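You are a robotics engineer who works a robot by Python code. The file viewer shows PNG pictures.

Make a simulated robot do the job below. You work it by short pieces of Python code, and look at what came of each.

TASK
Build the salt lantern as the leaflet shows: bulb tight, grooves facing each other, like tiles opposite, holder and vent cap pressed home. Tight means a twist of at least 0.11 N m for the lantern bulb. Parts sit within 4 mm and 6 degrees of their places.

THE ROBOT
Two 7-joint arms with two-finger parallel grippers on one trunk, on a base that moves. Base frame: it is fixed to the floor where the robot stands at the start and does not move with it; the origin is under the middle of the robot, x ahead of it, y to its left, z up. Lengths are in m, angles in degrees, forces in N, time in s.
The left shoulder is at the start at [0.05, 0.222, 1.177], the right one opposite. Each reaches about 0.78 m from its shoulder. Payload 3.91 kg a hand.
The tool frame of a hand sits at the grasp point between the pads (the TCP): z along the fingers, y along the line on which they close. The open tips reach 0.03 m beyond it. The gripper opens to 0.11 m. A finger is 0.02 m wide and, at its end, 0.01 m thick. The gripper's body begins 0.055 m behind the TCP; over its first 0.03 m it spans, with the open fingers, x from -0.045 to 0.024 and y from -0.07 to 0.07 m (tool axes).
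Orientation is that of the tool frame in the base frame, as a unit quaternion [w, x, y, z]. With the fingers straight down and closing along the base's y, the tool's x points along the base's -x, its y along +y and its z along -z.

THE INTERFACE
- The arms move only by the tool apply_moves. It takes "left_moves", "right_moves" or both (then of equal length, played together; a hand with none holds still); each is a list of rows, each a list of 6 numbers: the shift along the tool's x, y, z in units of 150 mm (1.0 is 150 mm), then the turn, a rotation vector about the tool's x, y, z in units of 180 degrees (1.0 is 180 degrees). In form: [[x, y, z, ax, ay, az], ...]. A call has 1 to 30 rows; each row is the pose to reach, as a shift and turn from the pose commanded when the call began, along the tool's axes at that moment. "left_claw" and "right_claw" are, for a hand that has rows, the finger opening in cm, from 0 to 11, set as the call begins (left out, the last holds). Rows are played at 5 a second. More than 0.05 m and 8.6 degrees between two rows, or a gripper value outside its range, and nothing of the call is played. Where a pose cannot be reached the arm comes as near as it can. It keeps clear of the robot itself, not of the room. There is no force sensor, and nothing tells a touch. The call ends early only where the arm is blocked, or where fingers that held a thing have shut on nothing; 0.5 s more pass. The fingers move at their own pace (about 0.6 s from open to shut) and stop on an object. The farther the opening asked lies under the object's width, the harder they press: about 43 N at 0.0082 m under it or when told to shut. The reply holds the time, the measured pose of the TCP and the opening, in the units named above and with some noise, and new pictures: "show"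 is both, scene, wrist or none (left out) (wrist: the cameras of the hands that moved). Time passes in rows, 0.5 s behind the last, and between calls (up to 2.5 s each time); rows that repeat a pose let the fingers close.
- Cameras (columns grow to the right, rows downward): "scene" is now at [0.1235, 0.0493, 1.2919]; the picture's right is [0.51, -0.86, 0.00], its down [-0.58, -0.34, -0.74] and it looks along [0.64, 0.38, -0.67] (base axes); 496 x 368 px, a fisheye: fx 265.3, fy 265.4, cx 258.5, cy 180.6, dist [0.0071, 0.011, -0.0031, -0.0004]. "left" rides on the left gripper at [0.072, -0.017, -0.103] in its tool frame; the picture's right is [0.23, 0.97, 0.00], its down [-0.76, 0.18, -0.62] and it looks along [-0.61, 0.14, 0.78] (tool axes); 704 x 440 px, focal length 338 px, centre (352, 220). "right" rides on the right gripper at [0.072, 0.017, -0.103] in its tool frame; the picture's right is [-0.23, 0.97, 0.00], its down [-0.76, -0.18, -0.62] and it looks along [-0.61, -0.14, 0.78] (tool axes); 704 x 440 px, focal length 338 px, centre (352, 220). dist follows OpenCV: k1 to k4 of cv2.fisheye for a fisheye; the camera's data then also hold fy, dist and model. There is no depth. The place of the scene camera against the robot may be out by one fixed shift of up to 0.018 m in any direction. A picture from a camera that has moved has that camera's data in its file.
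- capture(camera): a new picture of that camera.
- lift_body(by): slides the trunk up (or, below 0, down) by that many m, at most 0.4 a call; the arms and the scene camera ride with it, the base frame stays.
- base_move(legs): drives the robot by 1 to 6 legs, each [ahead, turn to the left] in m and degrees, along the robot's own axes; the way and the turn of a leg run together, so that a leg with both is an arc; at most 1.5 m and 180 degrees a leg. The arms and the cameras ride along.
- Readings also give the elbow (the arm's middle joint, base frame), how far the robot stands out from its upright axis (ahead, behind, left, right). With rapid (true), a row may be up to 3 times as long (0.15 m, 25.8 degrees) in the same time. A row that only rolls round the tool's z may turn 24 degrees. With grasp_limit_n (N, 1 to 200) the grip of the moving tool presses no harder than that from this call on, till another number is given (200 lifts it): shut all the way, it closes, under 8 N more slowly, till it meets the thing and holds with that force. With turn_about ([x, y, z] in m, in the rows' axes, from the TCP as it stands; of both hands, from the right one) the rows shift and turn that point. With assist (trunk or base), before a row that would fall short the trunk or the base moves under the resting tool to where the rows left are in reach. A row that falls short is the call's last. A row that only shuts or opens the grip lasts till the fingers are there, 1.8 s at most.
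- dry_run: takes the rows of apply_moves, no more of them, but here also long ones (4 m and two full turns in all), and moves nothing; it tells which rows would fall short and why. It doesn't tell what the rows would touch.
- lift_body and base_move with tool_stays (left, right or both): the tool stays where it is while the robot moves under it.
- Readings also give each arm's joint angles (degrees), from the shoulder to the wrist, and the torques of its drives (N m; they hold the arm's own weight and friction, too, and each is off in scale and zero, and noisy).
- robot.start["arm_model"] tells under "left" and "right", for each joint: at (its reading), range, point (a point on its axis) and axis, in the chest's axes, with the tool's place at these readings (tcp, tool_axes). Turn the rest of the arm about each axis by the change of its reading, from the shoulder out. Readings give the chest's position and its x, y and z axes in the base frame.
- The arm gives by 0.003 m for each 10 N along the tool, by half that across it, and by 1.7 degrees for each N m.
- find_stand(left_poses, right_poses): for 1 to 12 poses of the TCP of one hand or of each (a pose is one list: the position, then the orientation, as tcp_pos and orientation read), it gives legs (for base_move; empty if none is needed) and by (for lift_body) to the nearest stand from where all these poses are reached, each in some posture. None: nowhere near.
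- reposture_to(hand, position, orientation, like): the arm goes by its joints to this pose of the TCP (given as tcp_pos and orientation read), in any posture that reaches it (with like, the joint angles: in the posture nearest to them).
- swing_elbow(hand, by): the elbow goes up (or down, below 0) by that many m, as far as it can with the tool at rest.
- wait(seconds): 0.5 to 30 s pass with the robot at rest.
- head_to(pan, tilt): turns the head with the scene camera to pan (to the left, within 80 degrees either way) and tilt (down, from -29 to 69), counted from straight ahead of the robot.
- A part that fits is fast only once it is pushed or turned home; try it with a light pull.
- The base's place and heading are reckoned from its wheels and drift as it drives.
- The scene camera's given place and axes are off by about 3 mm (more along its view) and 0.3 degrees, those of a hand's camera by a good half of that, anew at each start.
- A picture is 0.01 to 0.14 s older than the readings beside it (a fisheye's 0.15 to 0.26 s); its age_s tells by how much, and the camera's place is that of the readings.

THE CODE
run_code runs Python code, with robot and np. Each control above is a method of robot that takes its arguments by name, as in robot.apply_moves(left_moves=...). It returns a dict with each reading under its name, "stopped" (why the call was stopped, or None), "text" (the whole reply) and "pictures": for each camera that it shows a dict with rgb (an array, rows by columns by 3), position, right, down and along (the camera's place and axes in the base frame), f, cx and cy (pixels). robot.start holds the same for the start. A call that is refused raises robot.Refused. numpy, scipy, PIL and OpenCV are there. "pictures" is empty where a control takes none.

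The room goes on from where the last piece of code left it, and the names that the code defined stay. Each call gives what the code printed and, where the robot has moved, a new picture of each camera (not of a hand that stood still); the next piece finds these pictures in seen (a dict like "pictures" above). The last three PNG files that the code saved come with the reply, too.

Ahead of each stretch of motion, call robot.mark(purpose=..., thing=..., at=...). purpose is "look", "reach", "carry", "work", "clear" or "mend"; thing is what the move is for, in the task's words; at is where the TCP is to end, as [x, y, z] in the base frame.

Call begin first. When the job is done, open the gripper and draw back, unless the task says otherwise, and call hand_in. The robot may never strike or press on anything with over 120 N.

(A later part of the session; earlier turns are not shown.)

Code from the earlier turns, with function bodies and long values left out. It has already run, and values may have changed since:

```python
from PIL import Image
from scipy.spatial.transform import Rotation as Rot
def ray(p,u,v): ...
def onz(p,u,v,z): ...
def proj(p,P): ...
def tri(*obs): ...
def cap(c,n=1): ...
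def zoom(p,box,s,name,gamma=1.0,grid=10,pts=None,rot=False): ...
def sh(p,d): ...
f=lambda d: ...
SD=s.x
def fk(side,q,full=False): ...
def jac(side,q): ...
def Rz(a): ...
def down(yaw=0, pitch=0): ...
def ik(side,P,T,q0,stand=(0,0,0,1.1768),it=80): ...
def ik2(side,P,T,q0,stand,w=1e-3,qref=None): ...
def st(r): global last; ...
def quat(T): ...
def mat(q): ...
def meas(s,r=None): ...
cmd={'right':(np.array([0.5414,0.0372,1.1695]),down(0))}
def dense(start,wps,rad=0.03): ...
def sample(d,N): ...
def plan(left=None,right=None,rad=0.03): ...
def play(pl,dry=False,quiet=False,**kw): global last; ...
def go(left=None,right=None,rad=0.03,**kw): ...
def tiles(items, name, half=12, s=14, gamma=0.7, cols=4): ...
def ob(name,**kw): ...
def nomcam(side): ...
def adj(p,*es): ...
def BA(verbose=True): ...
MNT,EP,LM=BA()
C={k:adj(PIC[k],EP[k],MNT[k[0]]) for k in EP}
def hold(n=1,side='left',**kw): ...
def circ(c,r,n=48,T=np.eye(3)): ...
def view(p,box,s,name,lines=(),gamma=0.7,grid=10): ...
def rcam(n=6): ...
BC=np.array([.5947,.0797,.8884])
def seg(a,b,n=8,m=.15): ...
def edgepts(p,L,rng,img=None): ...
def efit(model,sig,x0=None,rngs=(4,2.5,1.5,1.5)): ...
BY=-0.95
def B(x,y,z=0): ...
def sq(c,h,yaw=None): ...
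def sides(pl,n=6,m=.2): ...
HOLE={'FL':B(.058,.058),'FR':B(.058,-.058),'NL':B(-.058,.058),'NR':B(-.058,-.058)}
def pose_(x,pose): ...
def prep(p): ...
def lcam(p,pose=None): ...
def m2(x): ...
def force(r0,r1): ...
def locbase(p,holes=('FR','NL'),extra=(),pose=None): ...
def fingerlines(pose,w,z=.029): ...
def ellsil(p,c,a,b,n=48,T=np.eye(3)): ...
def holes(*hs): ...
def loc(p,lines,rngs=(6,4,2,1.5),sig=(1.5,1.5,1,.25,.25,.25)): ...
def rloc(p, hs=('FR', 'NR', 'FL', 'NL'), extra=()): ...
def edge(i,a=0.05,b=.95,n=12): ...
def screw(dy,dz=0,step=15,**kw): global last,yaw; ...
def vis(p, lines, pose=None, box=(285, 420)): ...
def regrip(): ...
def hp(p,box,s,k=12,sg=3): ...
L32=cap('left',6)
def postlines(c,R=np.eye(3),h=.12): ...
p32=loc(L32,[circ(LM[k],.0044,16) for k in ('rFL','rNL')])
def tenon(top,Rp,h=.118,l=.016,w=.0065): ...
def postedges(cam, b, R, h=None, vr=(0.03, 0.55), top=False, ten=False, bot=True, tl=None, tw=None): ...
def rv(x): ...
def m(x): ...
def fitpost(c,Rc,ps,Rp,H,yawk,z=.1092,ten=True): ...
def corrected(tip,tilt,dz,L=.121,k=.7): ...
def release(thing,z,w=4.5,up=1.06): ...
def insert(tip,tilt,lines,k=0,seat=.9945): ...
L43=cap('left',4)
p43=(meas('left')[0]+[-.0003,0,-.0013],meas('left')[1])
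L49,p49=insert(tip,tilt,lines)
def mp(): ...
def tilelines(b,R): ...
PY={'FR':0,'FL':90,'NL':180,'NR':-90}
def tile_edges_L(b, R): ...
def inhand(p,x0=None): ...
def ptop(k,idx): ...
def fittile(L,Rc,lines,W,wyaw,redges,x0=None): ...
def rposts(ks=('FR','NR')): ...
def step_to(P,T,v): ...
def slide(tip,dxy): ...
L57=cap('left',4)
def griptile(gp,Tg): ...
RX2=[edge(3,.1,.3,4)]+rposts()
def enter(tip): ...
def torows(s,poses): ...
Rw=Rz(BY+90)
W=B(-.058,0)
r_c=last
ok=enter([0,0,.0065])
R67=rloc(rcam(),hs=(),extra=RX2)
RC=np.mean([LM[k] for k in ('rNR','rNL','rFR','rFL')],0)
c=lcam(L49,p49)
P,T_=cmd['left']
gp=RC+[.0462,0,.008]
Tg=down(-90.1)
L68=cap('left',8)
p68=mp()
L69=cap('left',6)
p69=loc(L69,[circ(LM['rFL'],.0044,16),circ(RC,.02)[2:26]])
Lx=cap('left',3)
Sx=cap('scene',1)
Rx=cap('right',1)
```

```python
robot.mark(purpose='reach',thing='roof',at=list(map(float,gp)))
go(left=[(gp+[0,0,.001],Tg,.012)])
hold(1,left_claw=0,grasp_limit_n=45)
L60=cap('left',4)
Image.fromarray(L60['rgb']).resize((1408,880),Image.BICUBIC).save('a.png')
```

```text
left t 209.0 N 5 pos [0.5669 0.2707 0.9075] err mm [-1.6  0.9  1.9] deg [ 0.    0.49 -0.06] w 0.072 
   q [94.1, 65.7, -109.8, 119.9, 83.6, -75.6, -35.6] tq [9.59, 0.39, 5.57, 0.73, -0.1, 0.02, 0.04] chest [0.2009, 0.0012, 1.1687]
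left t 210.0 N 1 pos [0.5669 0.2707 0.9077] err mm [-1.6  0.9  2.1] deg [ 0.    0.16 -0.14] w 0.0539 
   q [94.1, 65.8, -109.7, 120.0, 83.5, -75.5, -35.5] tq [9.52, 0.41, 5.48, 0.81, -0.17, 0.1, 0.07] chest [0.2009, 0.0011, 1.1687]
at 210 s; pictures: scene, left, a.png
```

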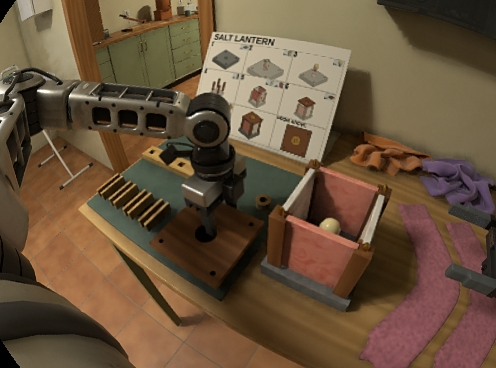

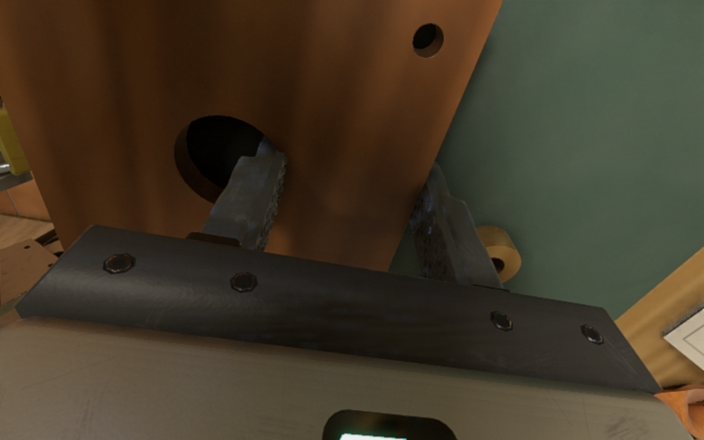

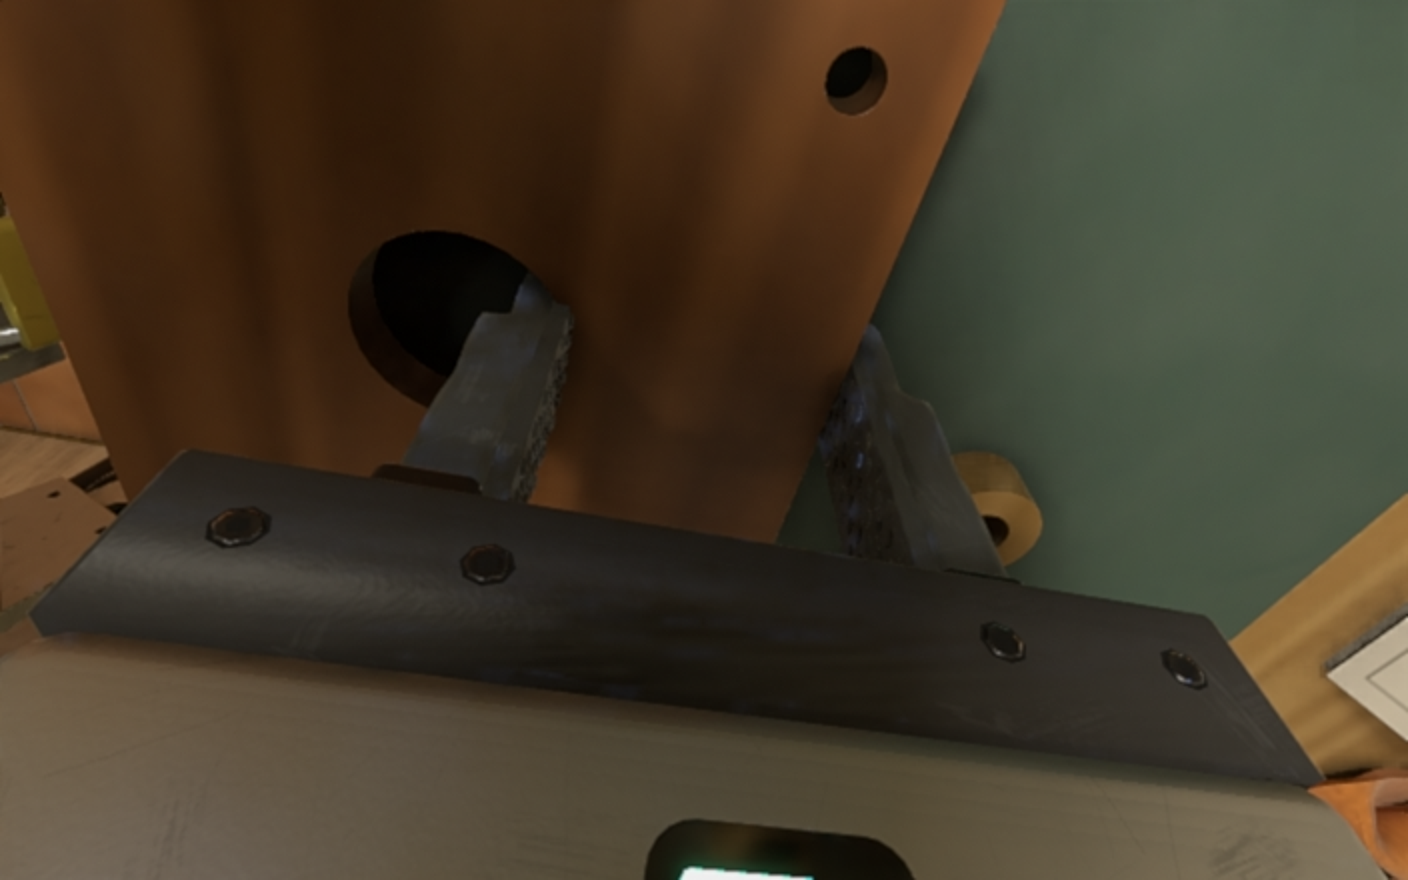

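```python
def rooflines(c,R):
    c=np.array(c);W=lambda a:c+np.array(a)@R.T
    a=np.radians(np.linspace(130,300,30))
    arc=np.c_[.02*np.cos(a),.02*np.sin(a),0*a]
    return [W(circ([.058,.058,0],.0044,24)),W(arc),W(seg(np.array([.075,.062,0]),np.array([.075,.015,0]),14,.02)),W(seg(np.array([-.075,.04,0]),np.array([-.075,-.05,0]),14,.02))]
def rooffit(pic,pose,c0,R0,sig=(3,3,3,1,1,1),rngs=(8,5,3,2,1.5)):
    cam=lcam(pic,pose)
    x=efit(lambda x:[(cam,l) for l in rooflines(*pose_(x,(c0,R0)))],sig,rngs=rngs)
    c,R=pose_(x,(c0,R0));return cam,c,R
ps=mp()
cam,c,R=rooffit(L60,ps,RC,Rz(-.1))
inh0=(ps[1].T@(c-ps[0]),ps[1].T@R);print(inh0[0])
view(cam,np.array([0,0,704,440]),2,'a.png',rooflines(c,R),.7,1000)
tgt=B(.0462,0);tgt[2]=1.062
robot.mark(purpose='carry',thing='roof',at=[float(tgt[0]),float(tgt[1]),1.03])
P,T=cmd['left']
go(left=[(P+[0,0,.012],T,.006),(P+[0,0,.07],T,.02)])
L61=cap('left',4);ps=mp()
cam,c,R=rooffit(L61,ps,ps[0]+ps[1]@inh0[0],ps[1]@inh0[1])
print(c,np.degrees(Rot.from_matrix(R).as_rotvec()))
view(cam,np.array([0,0,704,440]),2,'b.png',rooflines(c,R),.7,1000)
```

```text
fit [-3.42  0.14  0.48 -7.71 -5.24 -0.52] sd [0.09 0.09 0.18 0.31 0.17 0.1 ] n 50 med 0.64
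[-0.0004 -0.0476  0.0095]
left t 211.6 N 6 pos [0.5689 0.2699 0.9758] err mm [0.4 0.1 0.2] deg [-0.08  0.08 -0.22] w 0.0539 
   q [101.0, 67.3, -103.2, 121.7, 92.1, -85.3, -36.5] tq [10.19, -0.36, 6.19, -0.17, 0.05, -0.11, 0.06] chest [0.201, 0.0012, 1.1687]
fit [-0.5   0.1   0.89  7.7   4.57  0.39] sd [0.06 0.07 0.08 0.2  0.11 0.08] n 66 med 0.17
[0.5203 0.2693 0.966 ] [-0.102  -0.7375 -0.3596]
at 212 s; pictures: scene, right, left, a.png, b.png
```

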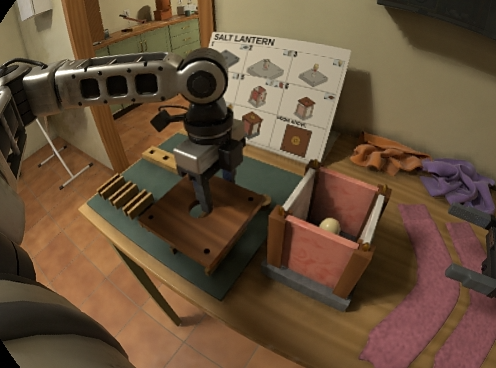

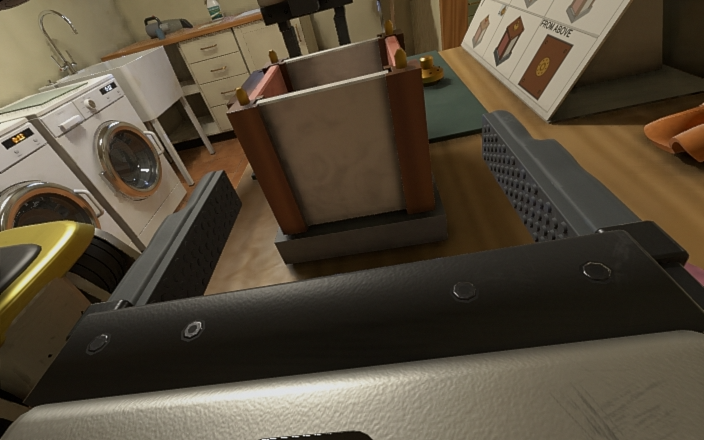

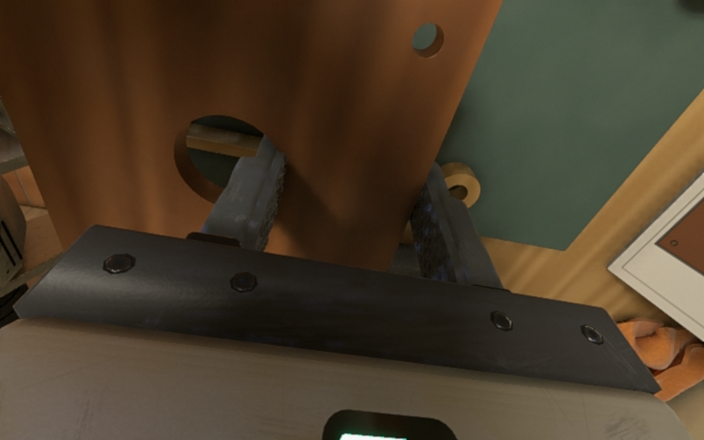

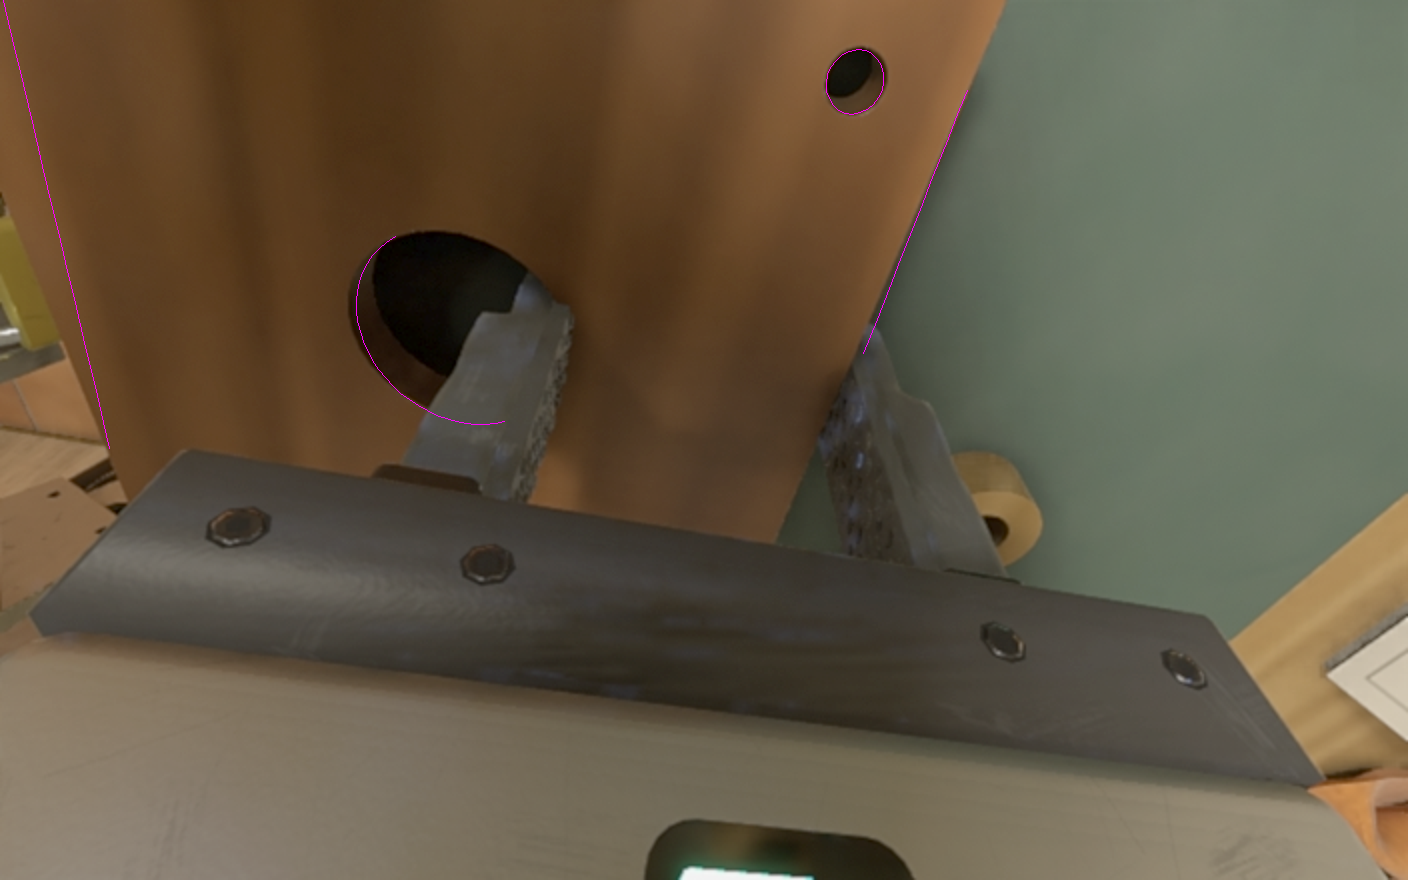

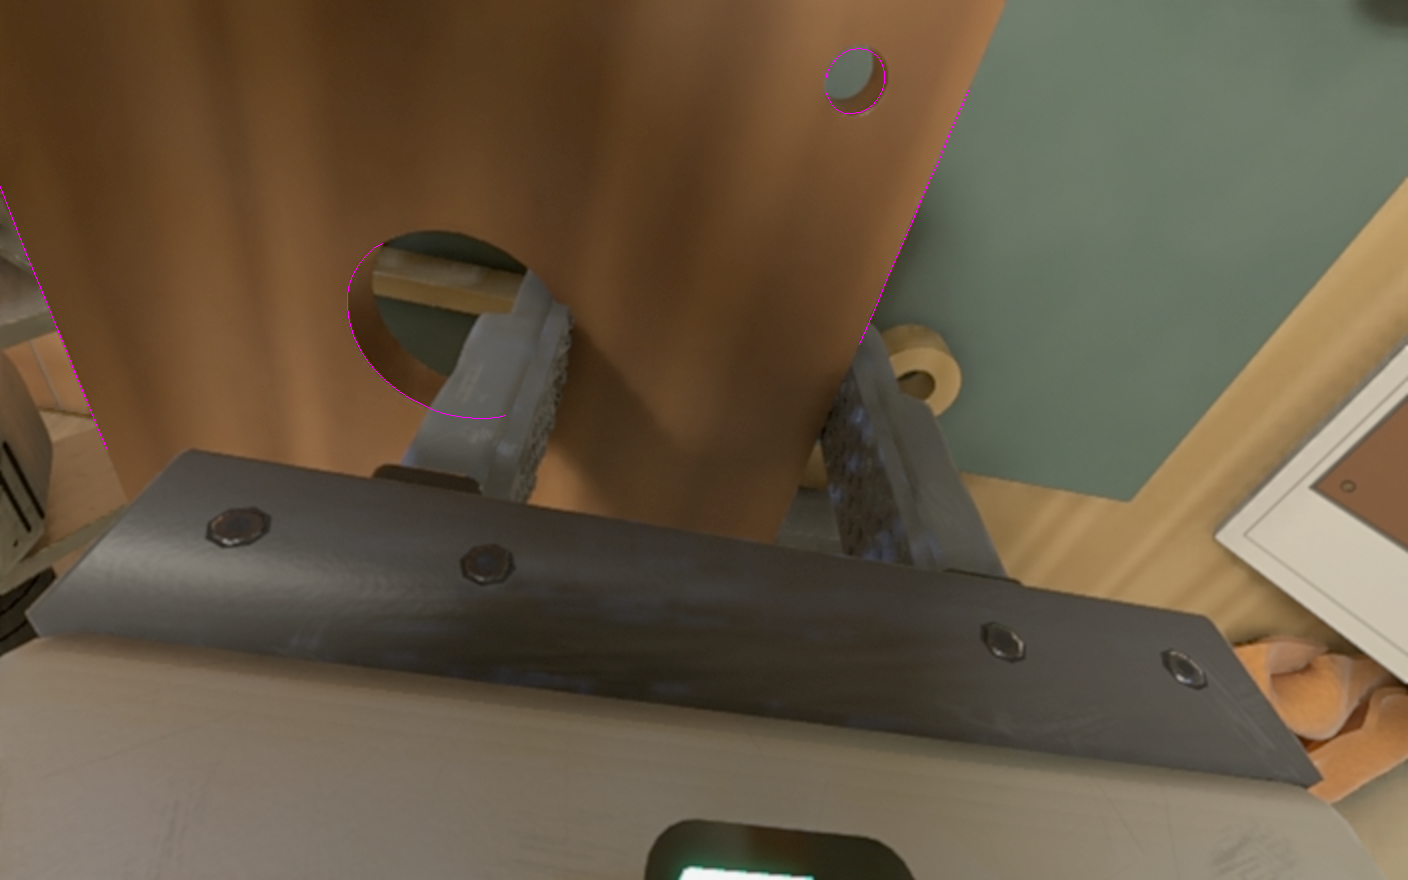

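```python
inh=(ps[1].T@(c-ps[0]),ps[1].T@R);print(inh[0])
Rw=Rz(BY);Tr=Rw@inh[1].T
print(np.degrees(Rot.from_matrix(Tr@down(-90+BY).T).as_rotvec()))
Tr=rv([0,.35,0])@down(-90+BY)
Pr=BC+[0,0,.132]-Tr@inh[0]+[.0004,.0006,.0013];print(Pr)
P,T=cmd['left']
w=[(np.array([P[0],P[1],1.075]),T,.03),(np.array([Pr[0],Pr[1],1.075]),Tr,.03),(Pr+[0,0,.022],Tr,.01)]
pl=plan(w,None,.025)
print(np.array([p for p,_ in pl['left']]).round(4))
play(pl,dry=True)
```

```text
[-0.0003 -0.0481  0.0086]
[0.0322 0.8181 0.036 ]
[0.6433 0.0798 1.03  ]
[[0.5685 0.2698 0.9919]
 [0.5685 0.2698 1.0215]
 [0.5685 0.2698 1.0512]
 [0.574  0.2557 1.0739]
 [0.5848 0.2282 1.075 ]
 [0.5957 0.2006 1.075 ]
 [0.6066 0.173  1.075 ]
 [0.6174 0.1455 1.075 ]
 [0.6283 0.1179 1.075 ]
 [0.6391 0.0903 1.075 ]
 [0.6433 0.0799 1.0663]
 [0.6433 0.0798 1.0564]
 [0.6433 0.0798 1.052 ]]
13 every row is in reach
at 212 s; pictures: scene
```

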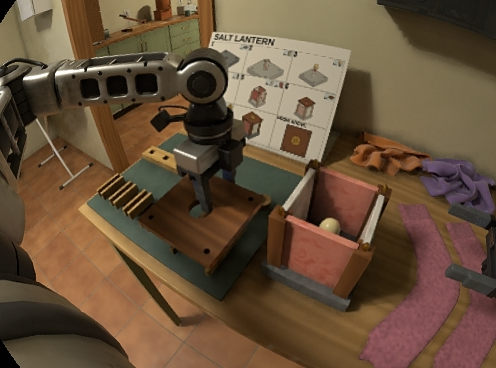

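```python
robot.mark(purpose='carry',thing='roof',at=list(map(float,Pr)))
play(pl);r_c=last
L62=cap('left',4);ps=mp()
cam,c,R=rooffit(L62,ps,ps[0]+ps[1]@inh[0],ps[1]@inh[1],sig=(1,1,1,.3,.3,.3),rngs=(3,2,1.5))
print(c,np.degrees(Rot.from_matrix(R).as_rotvec()))
view(cam,np.array([0,0,704,440]),2,'a.png',rooflines(c,R),.7,1000)
R62=rloc(rcam(),hs=(),extra=RX2)
def roofbox(c,R):
    top=np.array([[.075,.075,0],[-.075,.075,0],[-.075,-.075,0],[.075,-.075,0],[.075,.075,0]]);bot=top-[0,0,.012]
    return [c+top@R.T,c+bot@R.T]+[c+np.array([top[i],bot[i]])@R.T for i in range(4)]
view(R62,np.array([200,0,460,160]),5,'b.png',roofbox(c,R),.7,1000)
```

```text
left t 214.5 N 13 pos [0.6451 0.0807 1.0524] err mm [1.8 0.9 0.4] deg [-0.08  0.22  0.22] w 0.0539 
   q [106.4, 26.7, -97.5, 95.0, 105.2, -88.9, -23.6] tq [14.53, 0.12, 6.44, -1.28, -0.01, -0.03, 0.06] chest [0.2011, 0.0011, 1.1682]
fit [ 0.07 -0.06 -0.07  0.15  0.24 -0.06] sd [0.06 0.07 0.09 0.21 0.12 0.07] n 66 med 0.24
[0.5966 0.0803 1.0429] [ 0.0445 -0.013  -0.8208]
fit [-0.68  0.01  0.45  0.02 -0.05 -0.  ] sd [0.47 0.39 0.53 0.09 0.09 0.09] n 51 med 0.22
at 215 s; pictures: scene, left, a.png, b.png
```

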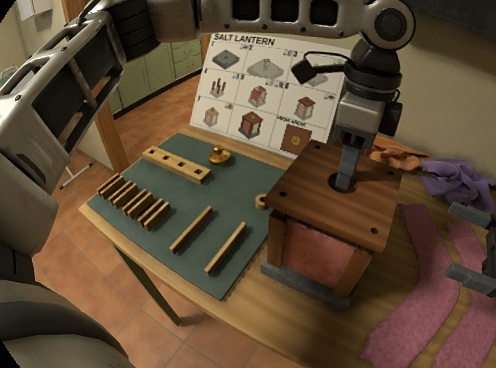

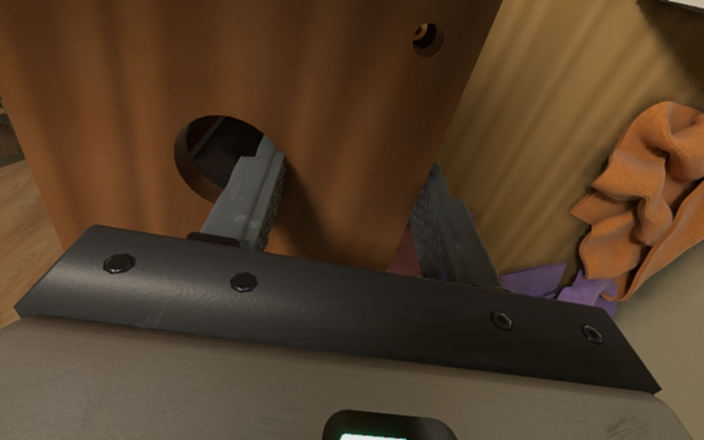

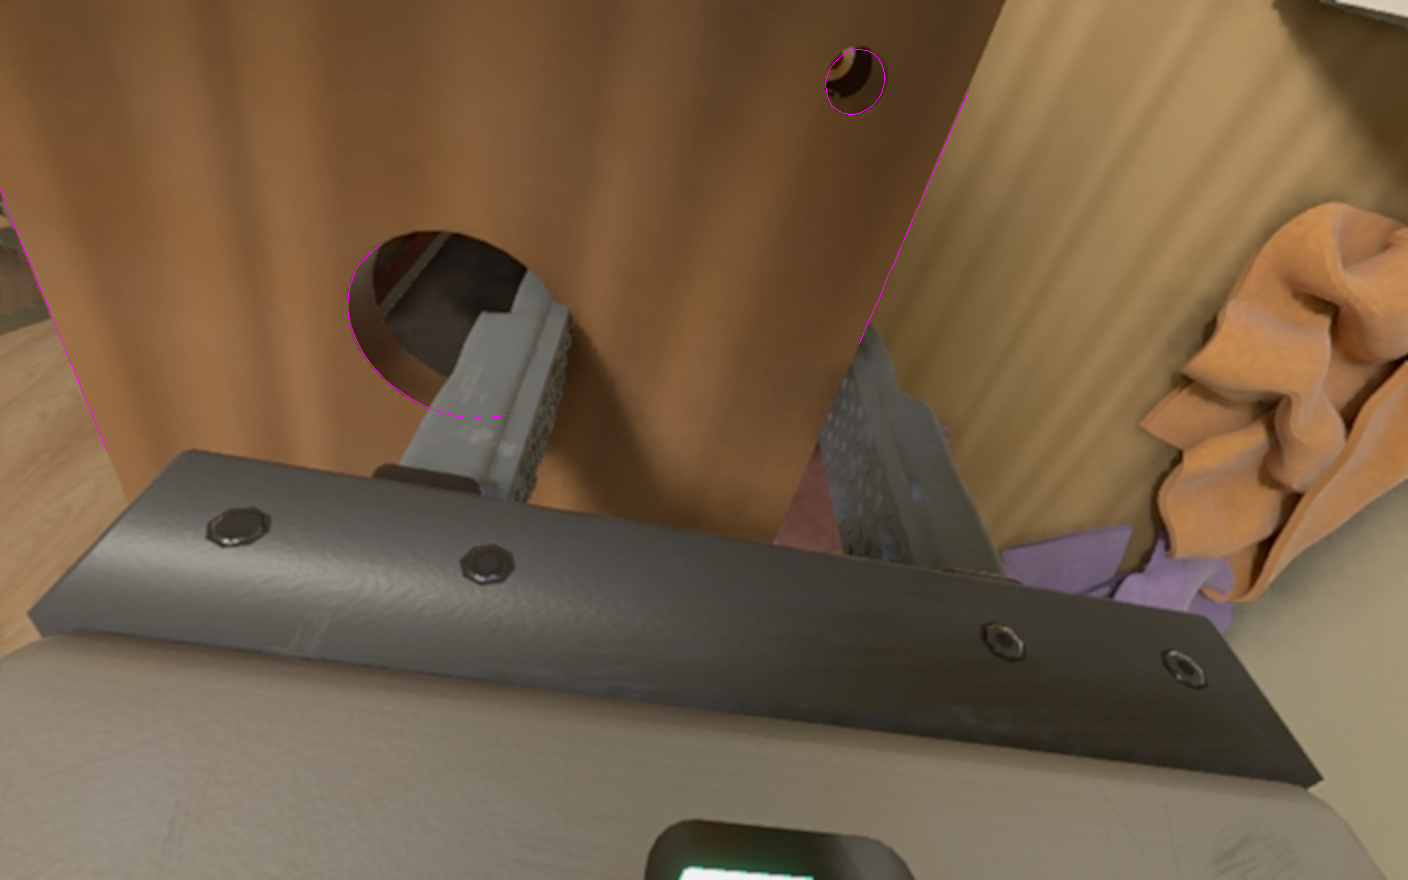

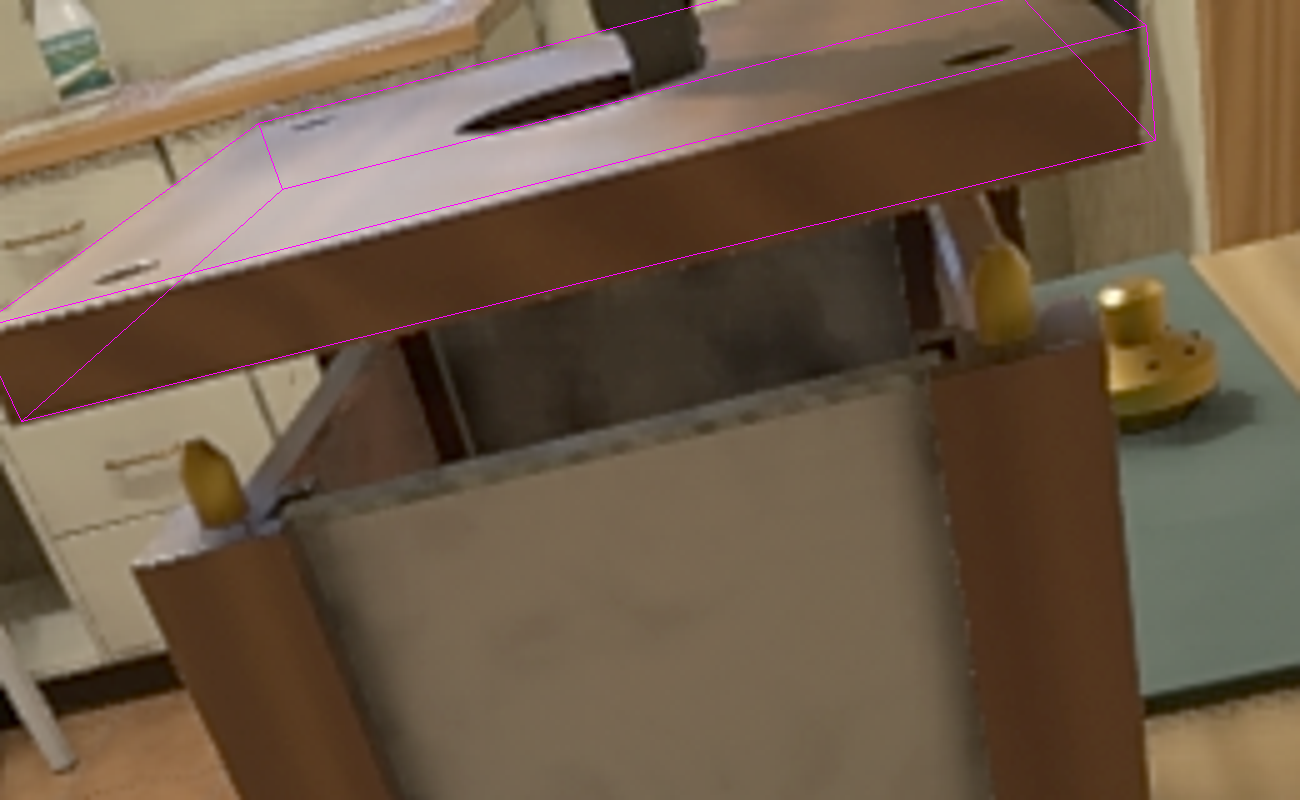

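```python
inh=(ps[1].T@(c-ps[0]),ps[1].T@R)
def rl_right(c,R):
    b=roofbox(c,R);t,bo=b[0],b[1]
    return [seg(t[2],t[3],24,.04),seg(bo[2],bo[3],24,.04),seg(t[1],t[2],14,.06),seg(t[2],bo[2],5,.2),seg(t[3],bo[3],5,.2),seg(t[1],(t[0]+t[1])/2,8,.1)]
x=efit(lambda x:[(R62,l) for l in rl_right(*pose_(x,(c,R)))],(1.5,1.5,1.5,.3,.3,.3))
c2,R2=pose_(x,(c,R));print(c2,(c2-BC)*1000,np.degrees(Rot.from_matrix(R2).as_rotvec()))
def pinl(k):
    h=HOLE[k]+[0,0,.12];return [circ(h,.004,20),circ(h+[0,0,.010],.004,20),circ(h+[0,0,.0155],.002,20)]
view(R62,np.array([185,0,445,160]),5,'b.png',roofbox(c2,R2)+pinl('FR')+pinl('NR'),.7,1000)
T2=R2@inh[1].T;ps2=(c2-T2@inh[0],T2)
cam2=lcam(L62,ps2)
hb=c2+R2@[.058,.058,-.012]
view(cam2,np.array([395,10,455,70]),14,'a.png',pinl('FL')+[circ(hb,.0045,24),circ(hb+[0,0,.012],.0045,24)],.6,1000)
view(cam2,np.array([395,10,455,70]),14,'c.png',[],.6,1000)
```

```text
fit [-1.41 -0.18 -0.91 -0.03  0.25  0.11] sd [0.29 0.44 0.11 0.07 0.07 0.25] n 78 med 0.29
[0.5951 0.0802 1.042 ] [  0.4386   0.4632 153.6266] [ 0.0171  0.2412 -0.7092]
at 215 s; pictures: b.png, a.png, c.png
```

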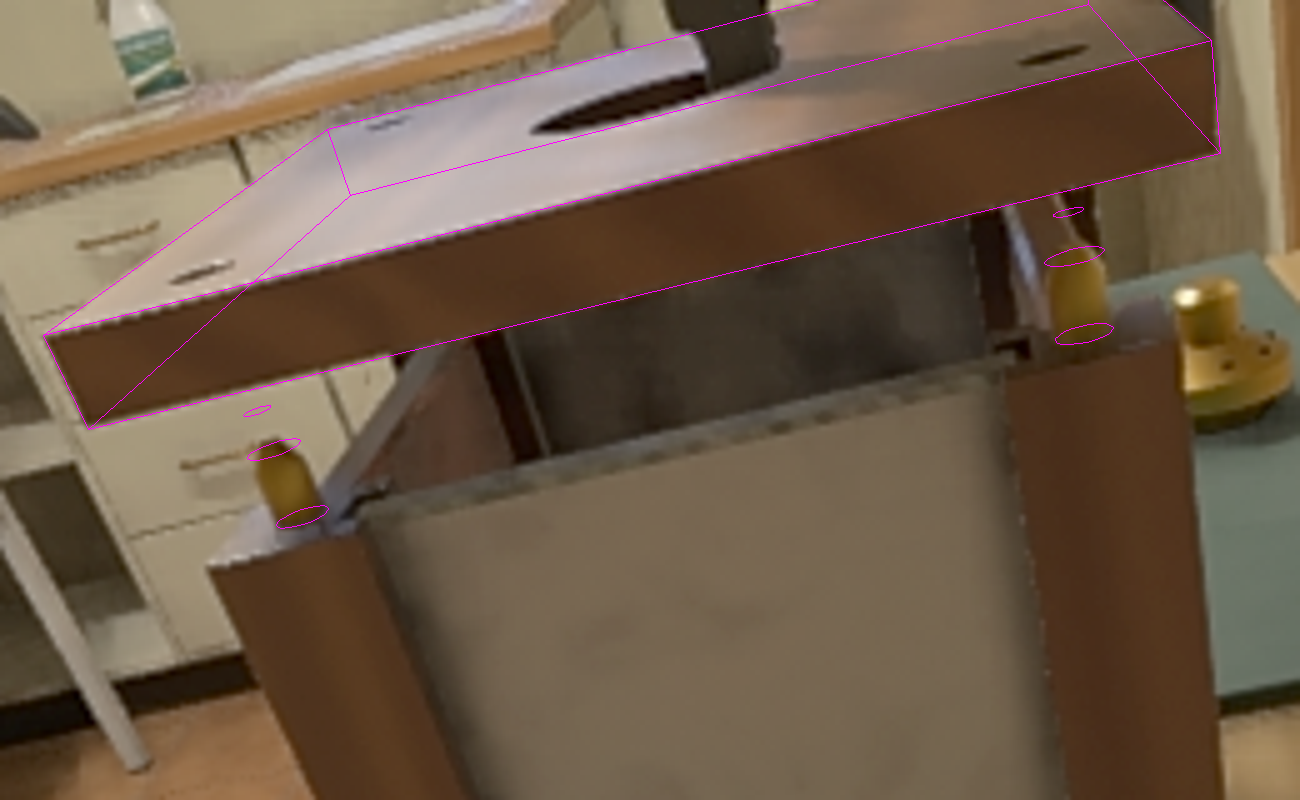

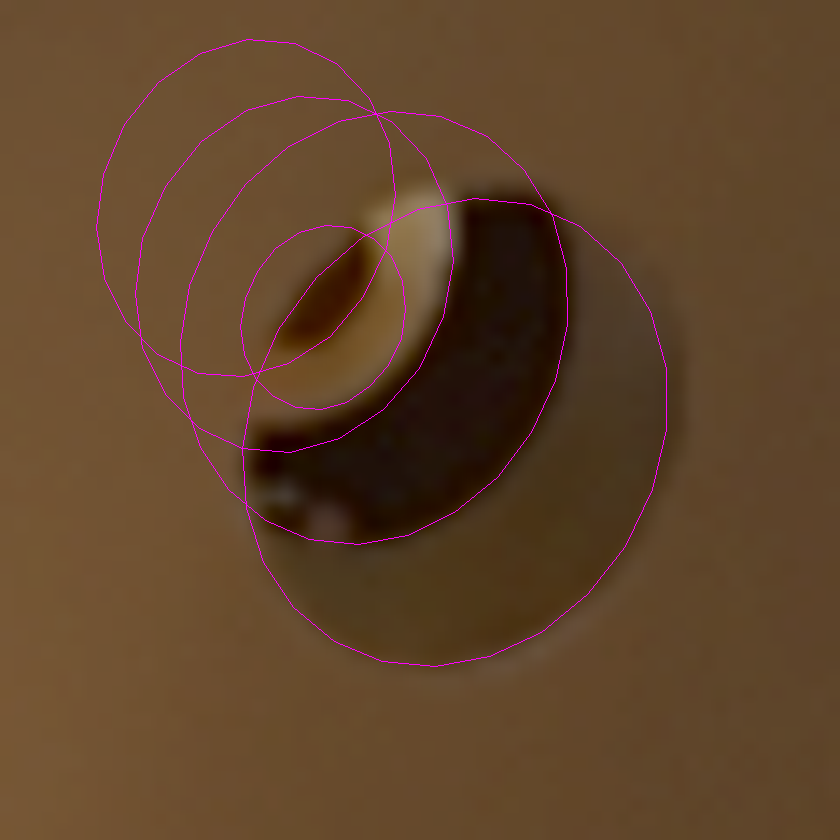

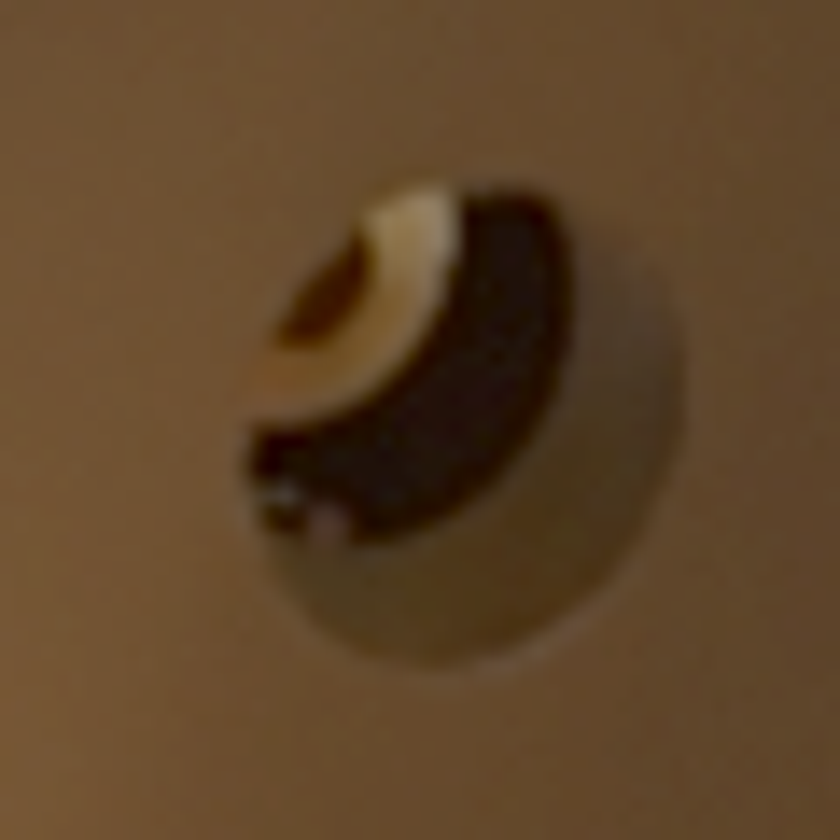

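```python
P,T=cmd['left'];T=Rz(-.15)@T
step_to(np.array([P[0]-.0002,P[1]-.0002,1.0285]),T,.005)
R63=rloc(rcam(),hs=(),extra=RX2)
c0=BC+[0,0,.132];ps=mp();cg=ps[0]+ps[1]@inh[0]+(c2-c)
x=efit(lambda x:[(R63,l) for l in rl_right(*pose_(x,(cg,R2)))],(1.5,1.5,1.5,.3,.3,.3))
c3,R3_=pose_(x,(cg,R2));print(c3,(c3-c0)*1000,np.degrees(Rot.from_matrix(R3_).as_rotvec()))
view(R63,np.array([185,0,445,160]),5,'b.png',[],.7,1000)
L63=cap('left',4)
zoom(L63,np.array([395,10,455,70]),12,'a.png',.6,1000)
```

```text
pos [0.6448 0.0801 1.0308] err [1.7 0.5 2.3] F [ 0.1  1.  -5. ] tq [12.4, 0.69, 4.99, -0.89, -0.07, 0.16, 0.1]
fit [-1.01 -0.7   1.01  0.02 -0.08  0.  ] sd [0.48 0.4  0.57 0.1  0.1  0.09] n 48 med 0.23
fit [ 0.11  0.19  0.42  0.16 -0.1   0.17] sd [0.22 0.37 0.13 0.07 0.08 0.21] n 75 med 0.2
[0.595  0.0798 1.0207] [0.2692 0.1185 0.3141] [ 0.1768  0.146  -0.5398]
at 216 s; pictures: scene, right, left, b.png, a.png
```

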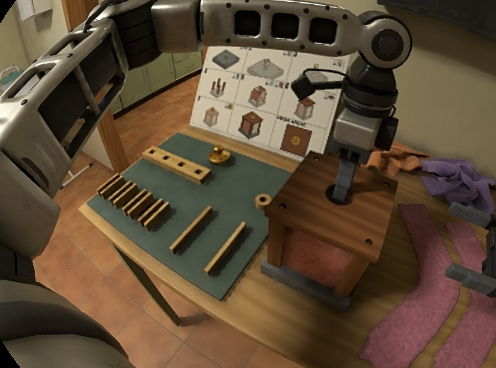

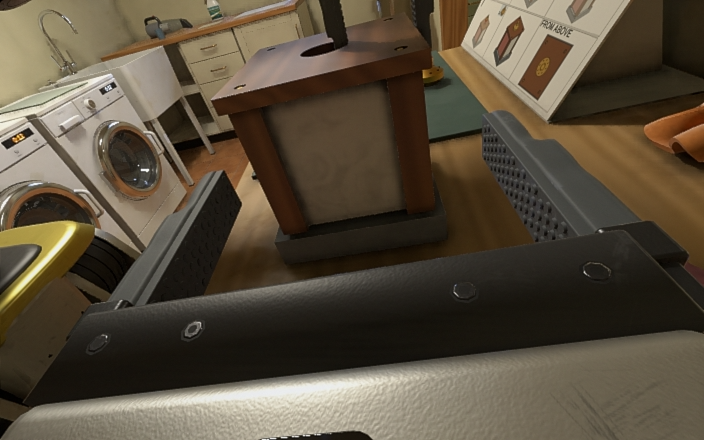

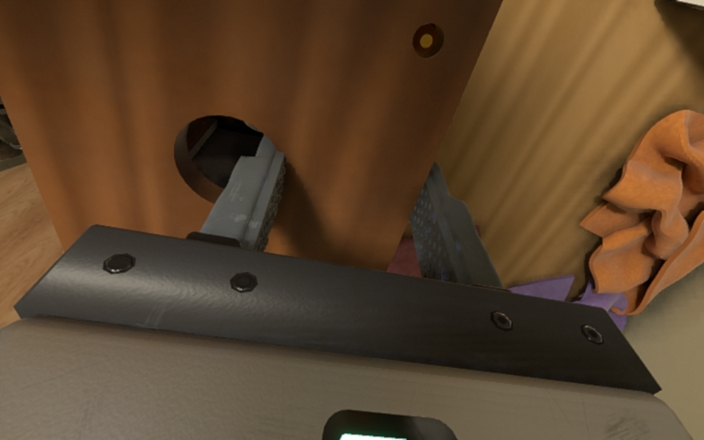

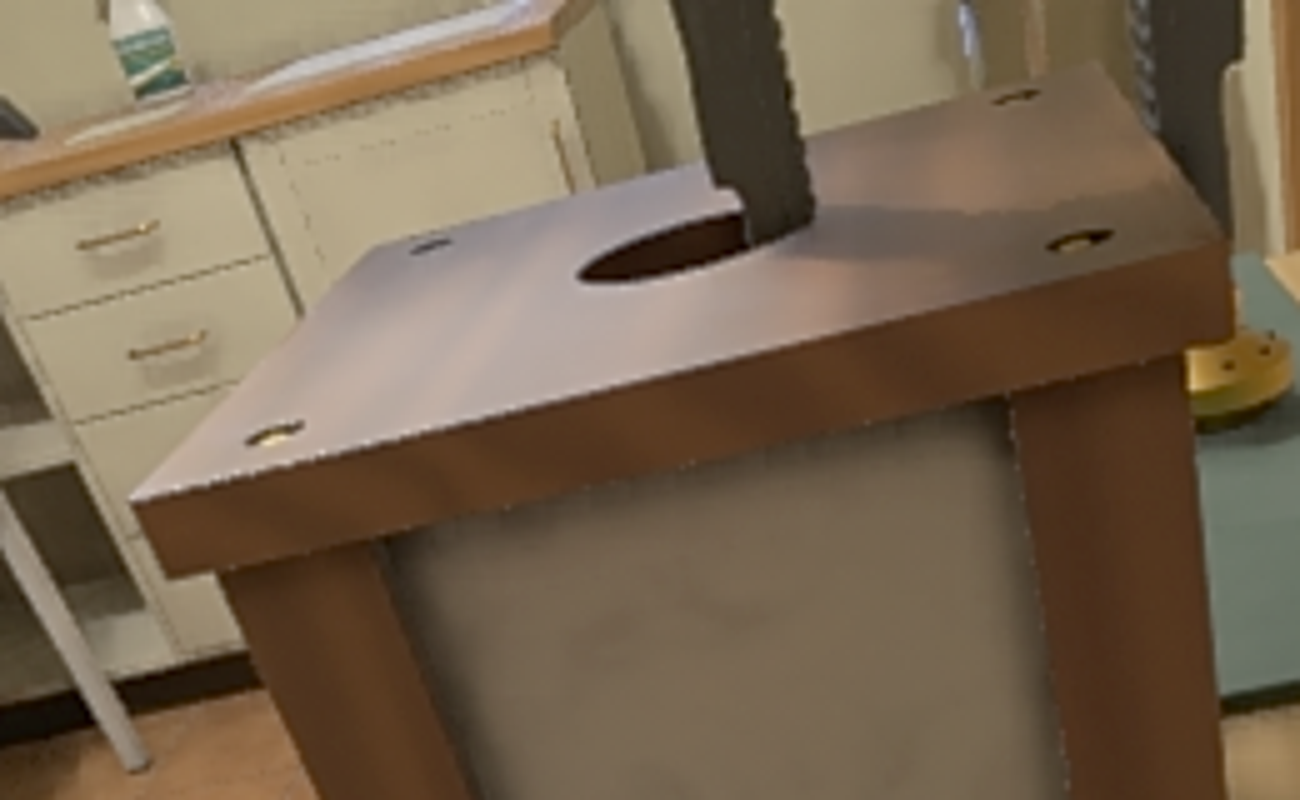

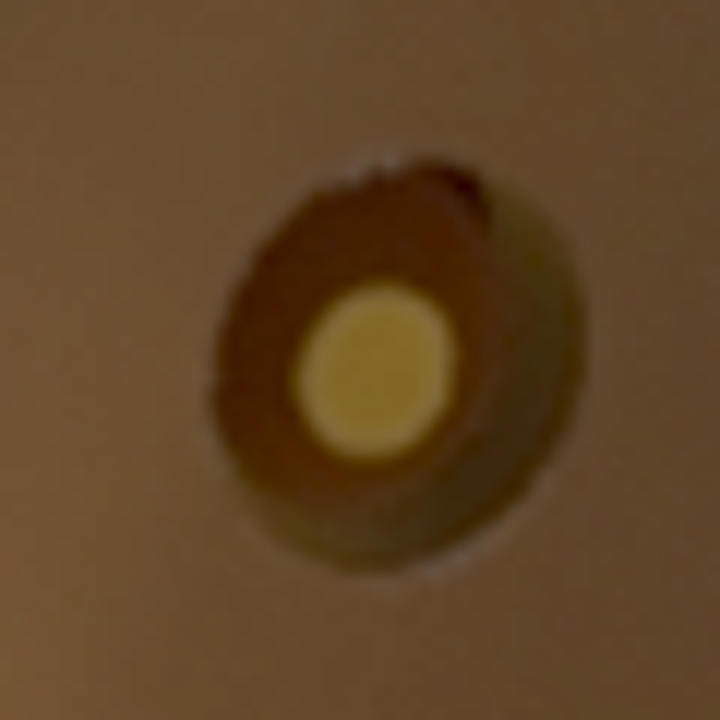

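```python
K=LM['knob']
S63=adj(sh(cap('scene',8),SD),MNT['S'])
cams={'L32':lcam(L32,p32),'L43':lcam(L43,p43),'R1':C['R1'],'R62':R62,'L1':C['L1'],'S':S63}
it=[]
for k,p in cams.items():
    uv=proj(p,np.array([K-[0,0,.02]]))[0];print(k,uv,np.linalg.norm(p['position']-K).round(3),p['position'])
    it.append((p,uv[0],uv[1],k))
tiles(it,'a.png',half=40,s=6,cols=3)
```

```text
L32 [438.5032 107.1886] 0.272 [0.6357 0.4744 1.1534]
L43 [170.7758 165.5607] 0.26 [0.5796 0.4938 1.1016]
R1 [677.8608 131.9988] 0.558 [0.4695 0.0528 1.2695]
R62 [426.9282  69.5462] 0.651 [ 0.6319 -0.2267  1.0772]
L1 [357.407  206.0894] 0.413 [0.4793 0.3313 1.2357]
S [218.333  153.7003] 0.638 [0.3273 0.0491 1.2688]
at 216 s; pictures: a.png
```

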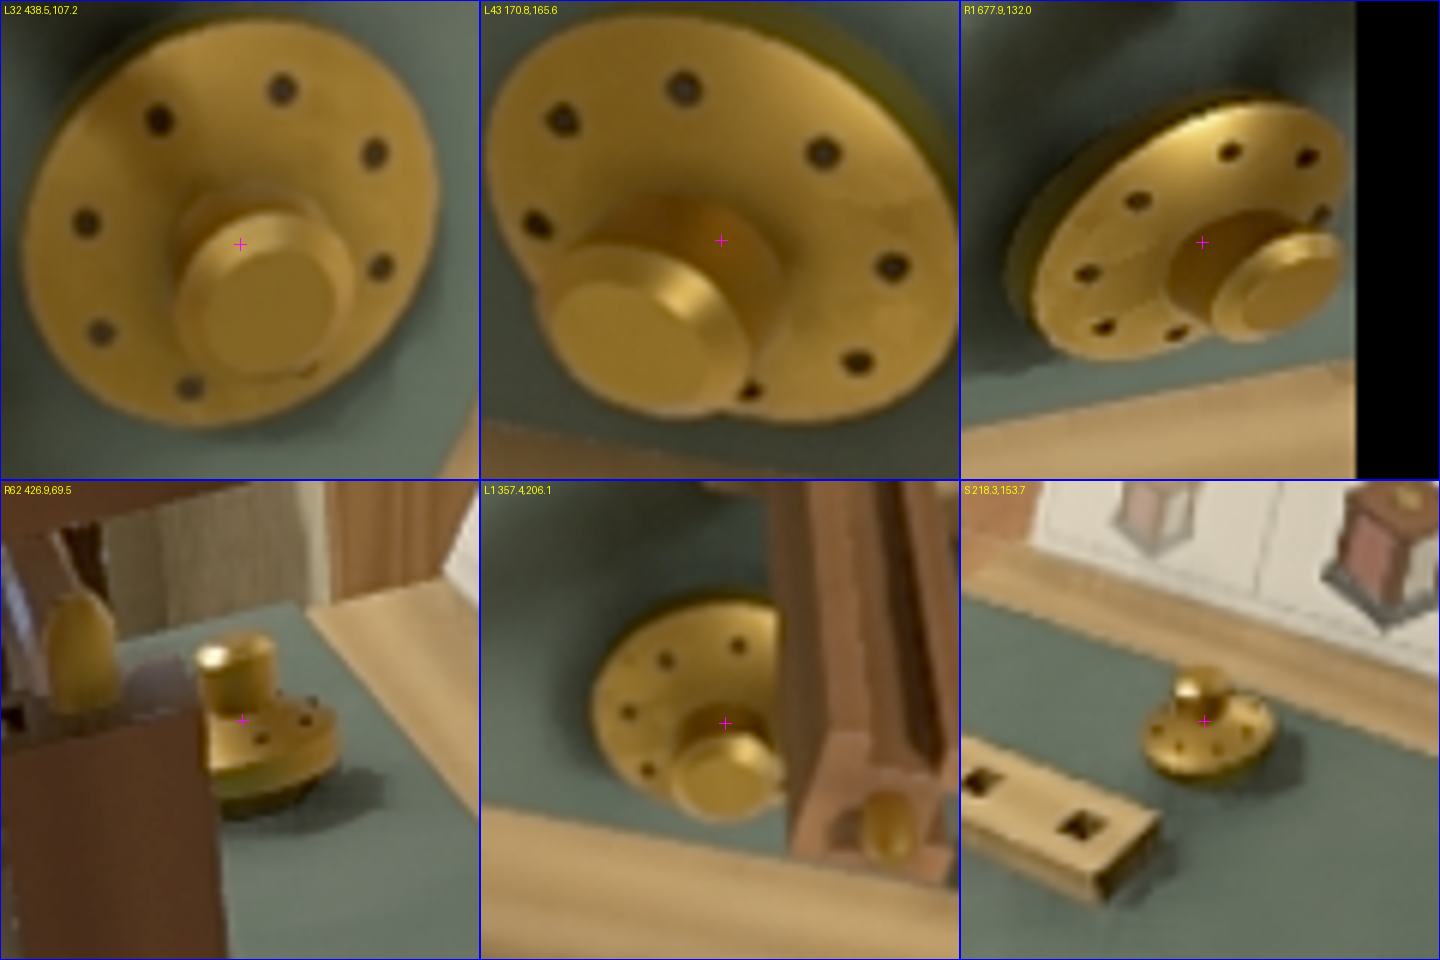

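```python
for p in cams.values():
    if '_g' not in p: prep(p)
def capl(x):
    c=np.array([.7243+x[0]*1e-3,.395+x[1]*1e-3,0])
    return [circ(c+[0,0,.883+x[2]*1e-3],.026+x[3]*1e-3,40),circ(c+[0,0,.909+x[4]*1e-3],.008+x[5]*1e-3,20)]
xc=efit(lambda x:[(cams[k],l) for k in ('L32','L43','R1') for l in capl(x)],[2,2,4,2,2,2],rngs=(4,3,2,1.5,1.2))
KC=np.array([.7243+xc[0]*1e-3,.395+xc[1]*1e-3,0]);print(KC)
ex=[circ(KC+[0,0,z],r,40) for z,r in [(.8655,.0185),(.8775,.026),(.892,.01),(.907,.01)]]
ims=[]
for k,h in (('L32',45),('L43',45),('R1',36),('R62',22)):
    p=cams[k];uv=proj(p,np.array([K-[0,0,.022]]))[0].round().astype(int)
    view(p,np.array([uv[0]-h,uv[1]-h,uv[0]+h,uv[1]+h]),int(360/h),'t.png',capl(xc)+ex,.7,1000);ims.append(Image.open('t.png').resize((700,700)))
o=Image.new('RGB',(1400,1400))
for i,m in enumerate(ims):o.paste(m,(i%2*700,i//2*700))
o.save('a.png')
```

```text
fit [-0.23 -0.38  2.77  1.02  0.34  3.21] sd [0.11 0.07 0.17 0.06 0.17 0.09] n 160 med 0.43
[0.7241 0.3946 0.    ]
at 216 s; pictures: t.png, a.png
```

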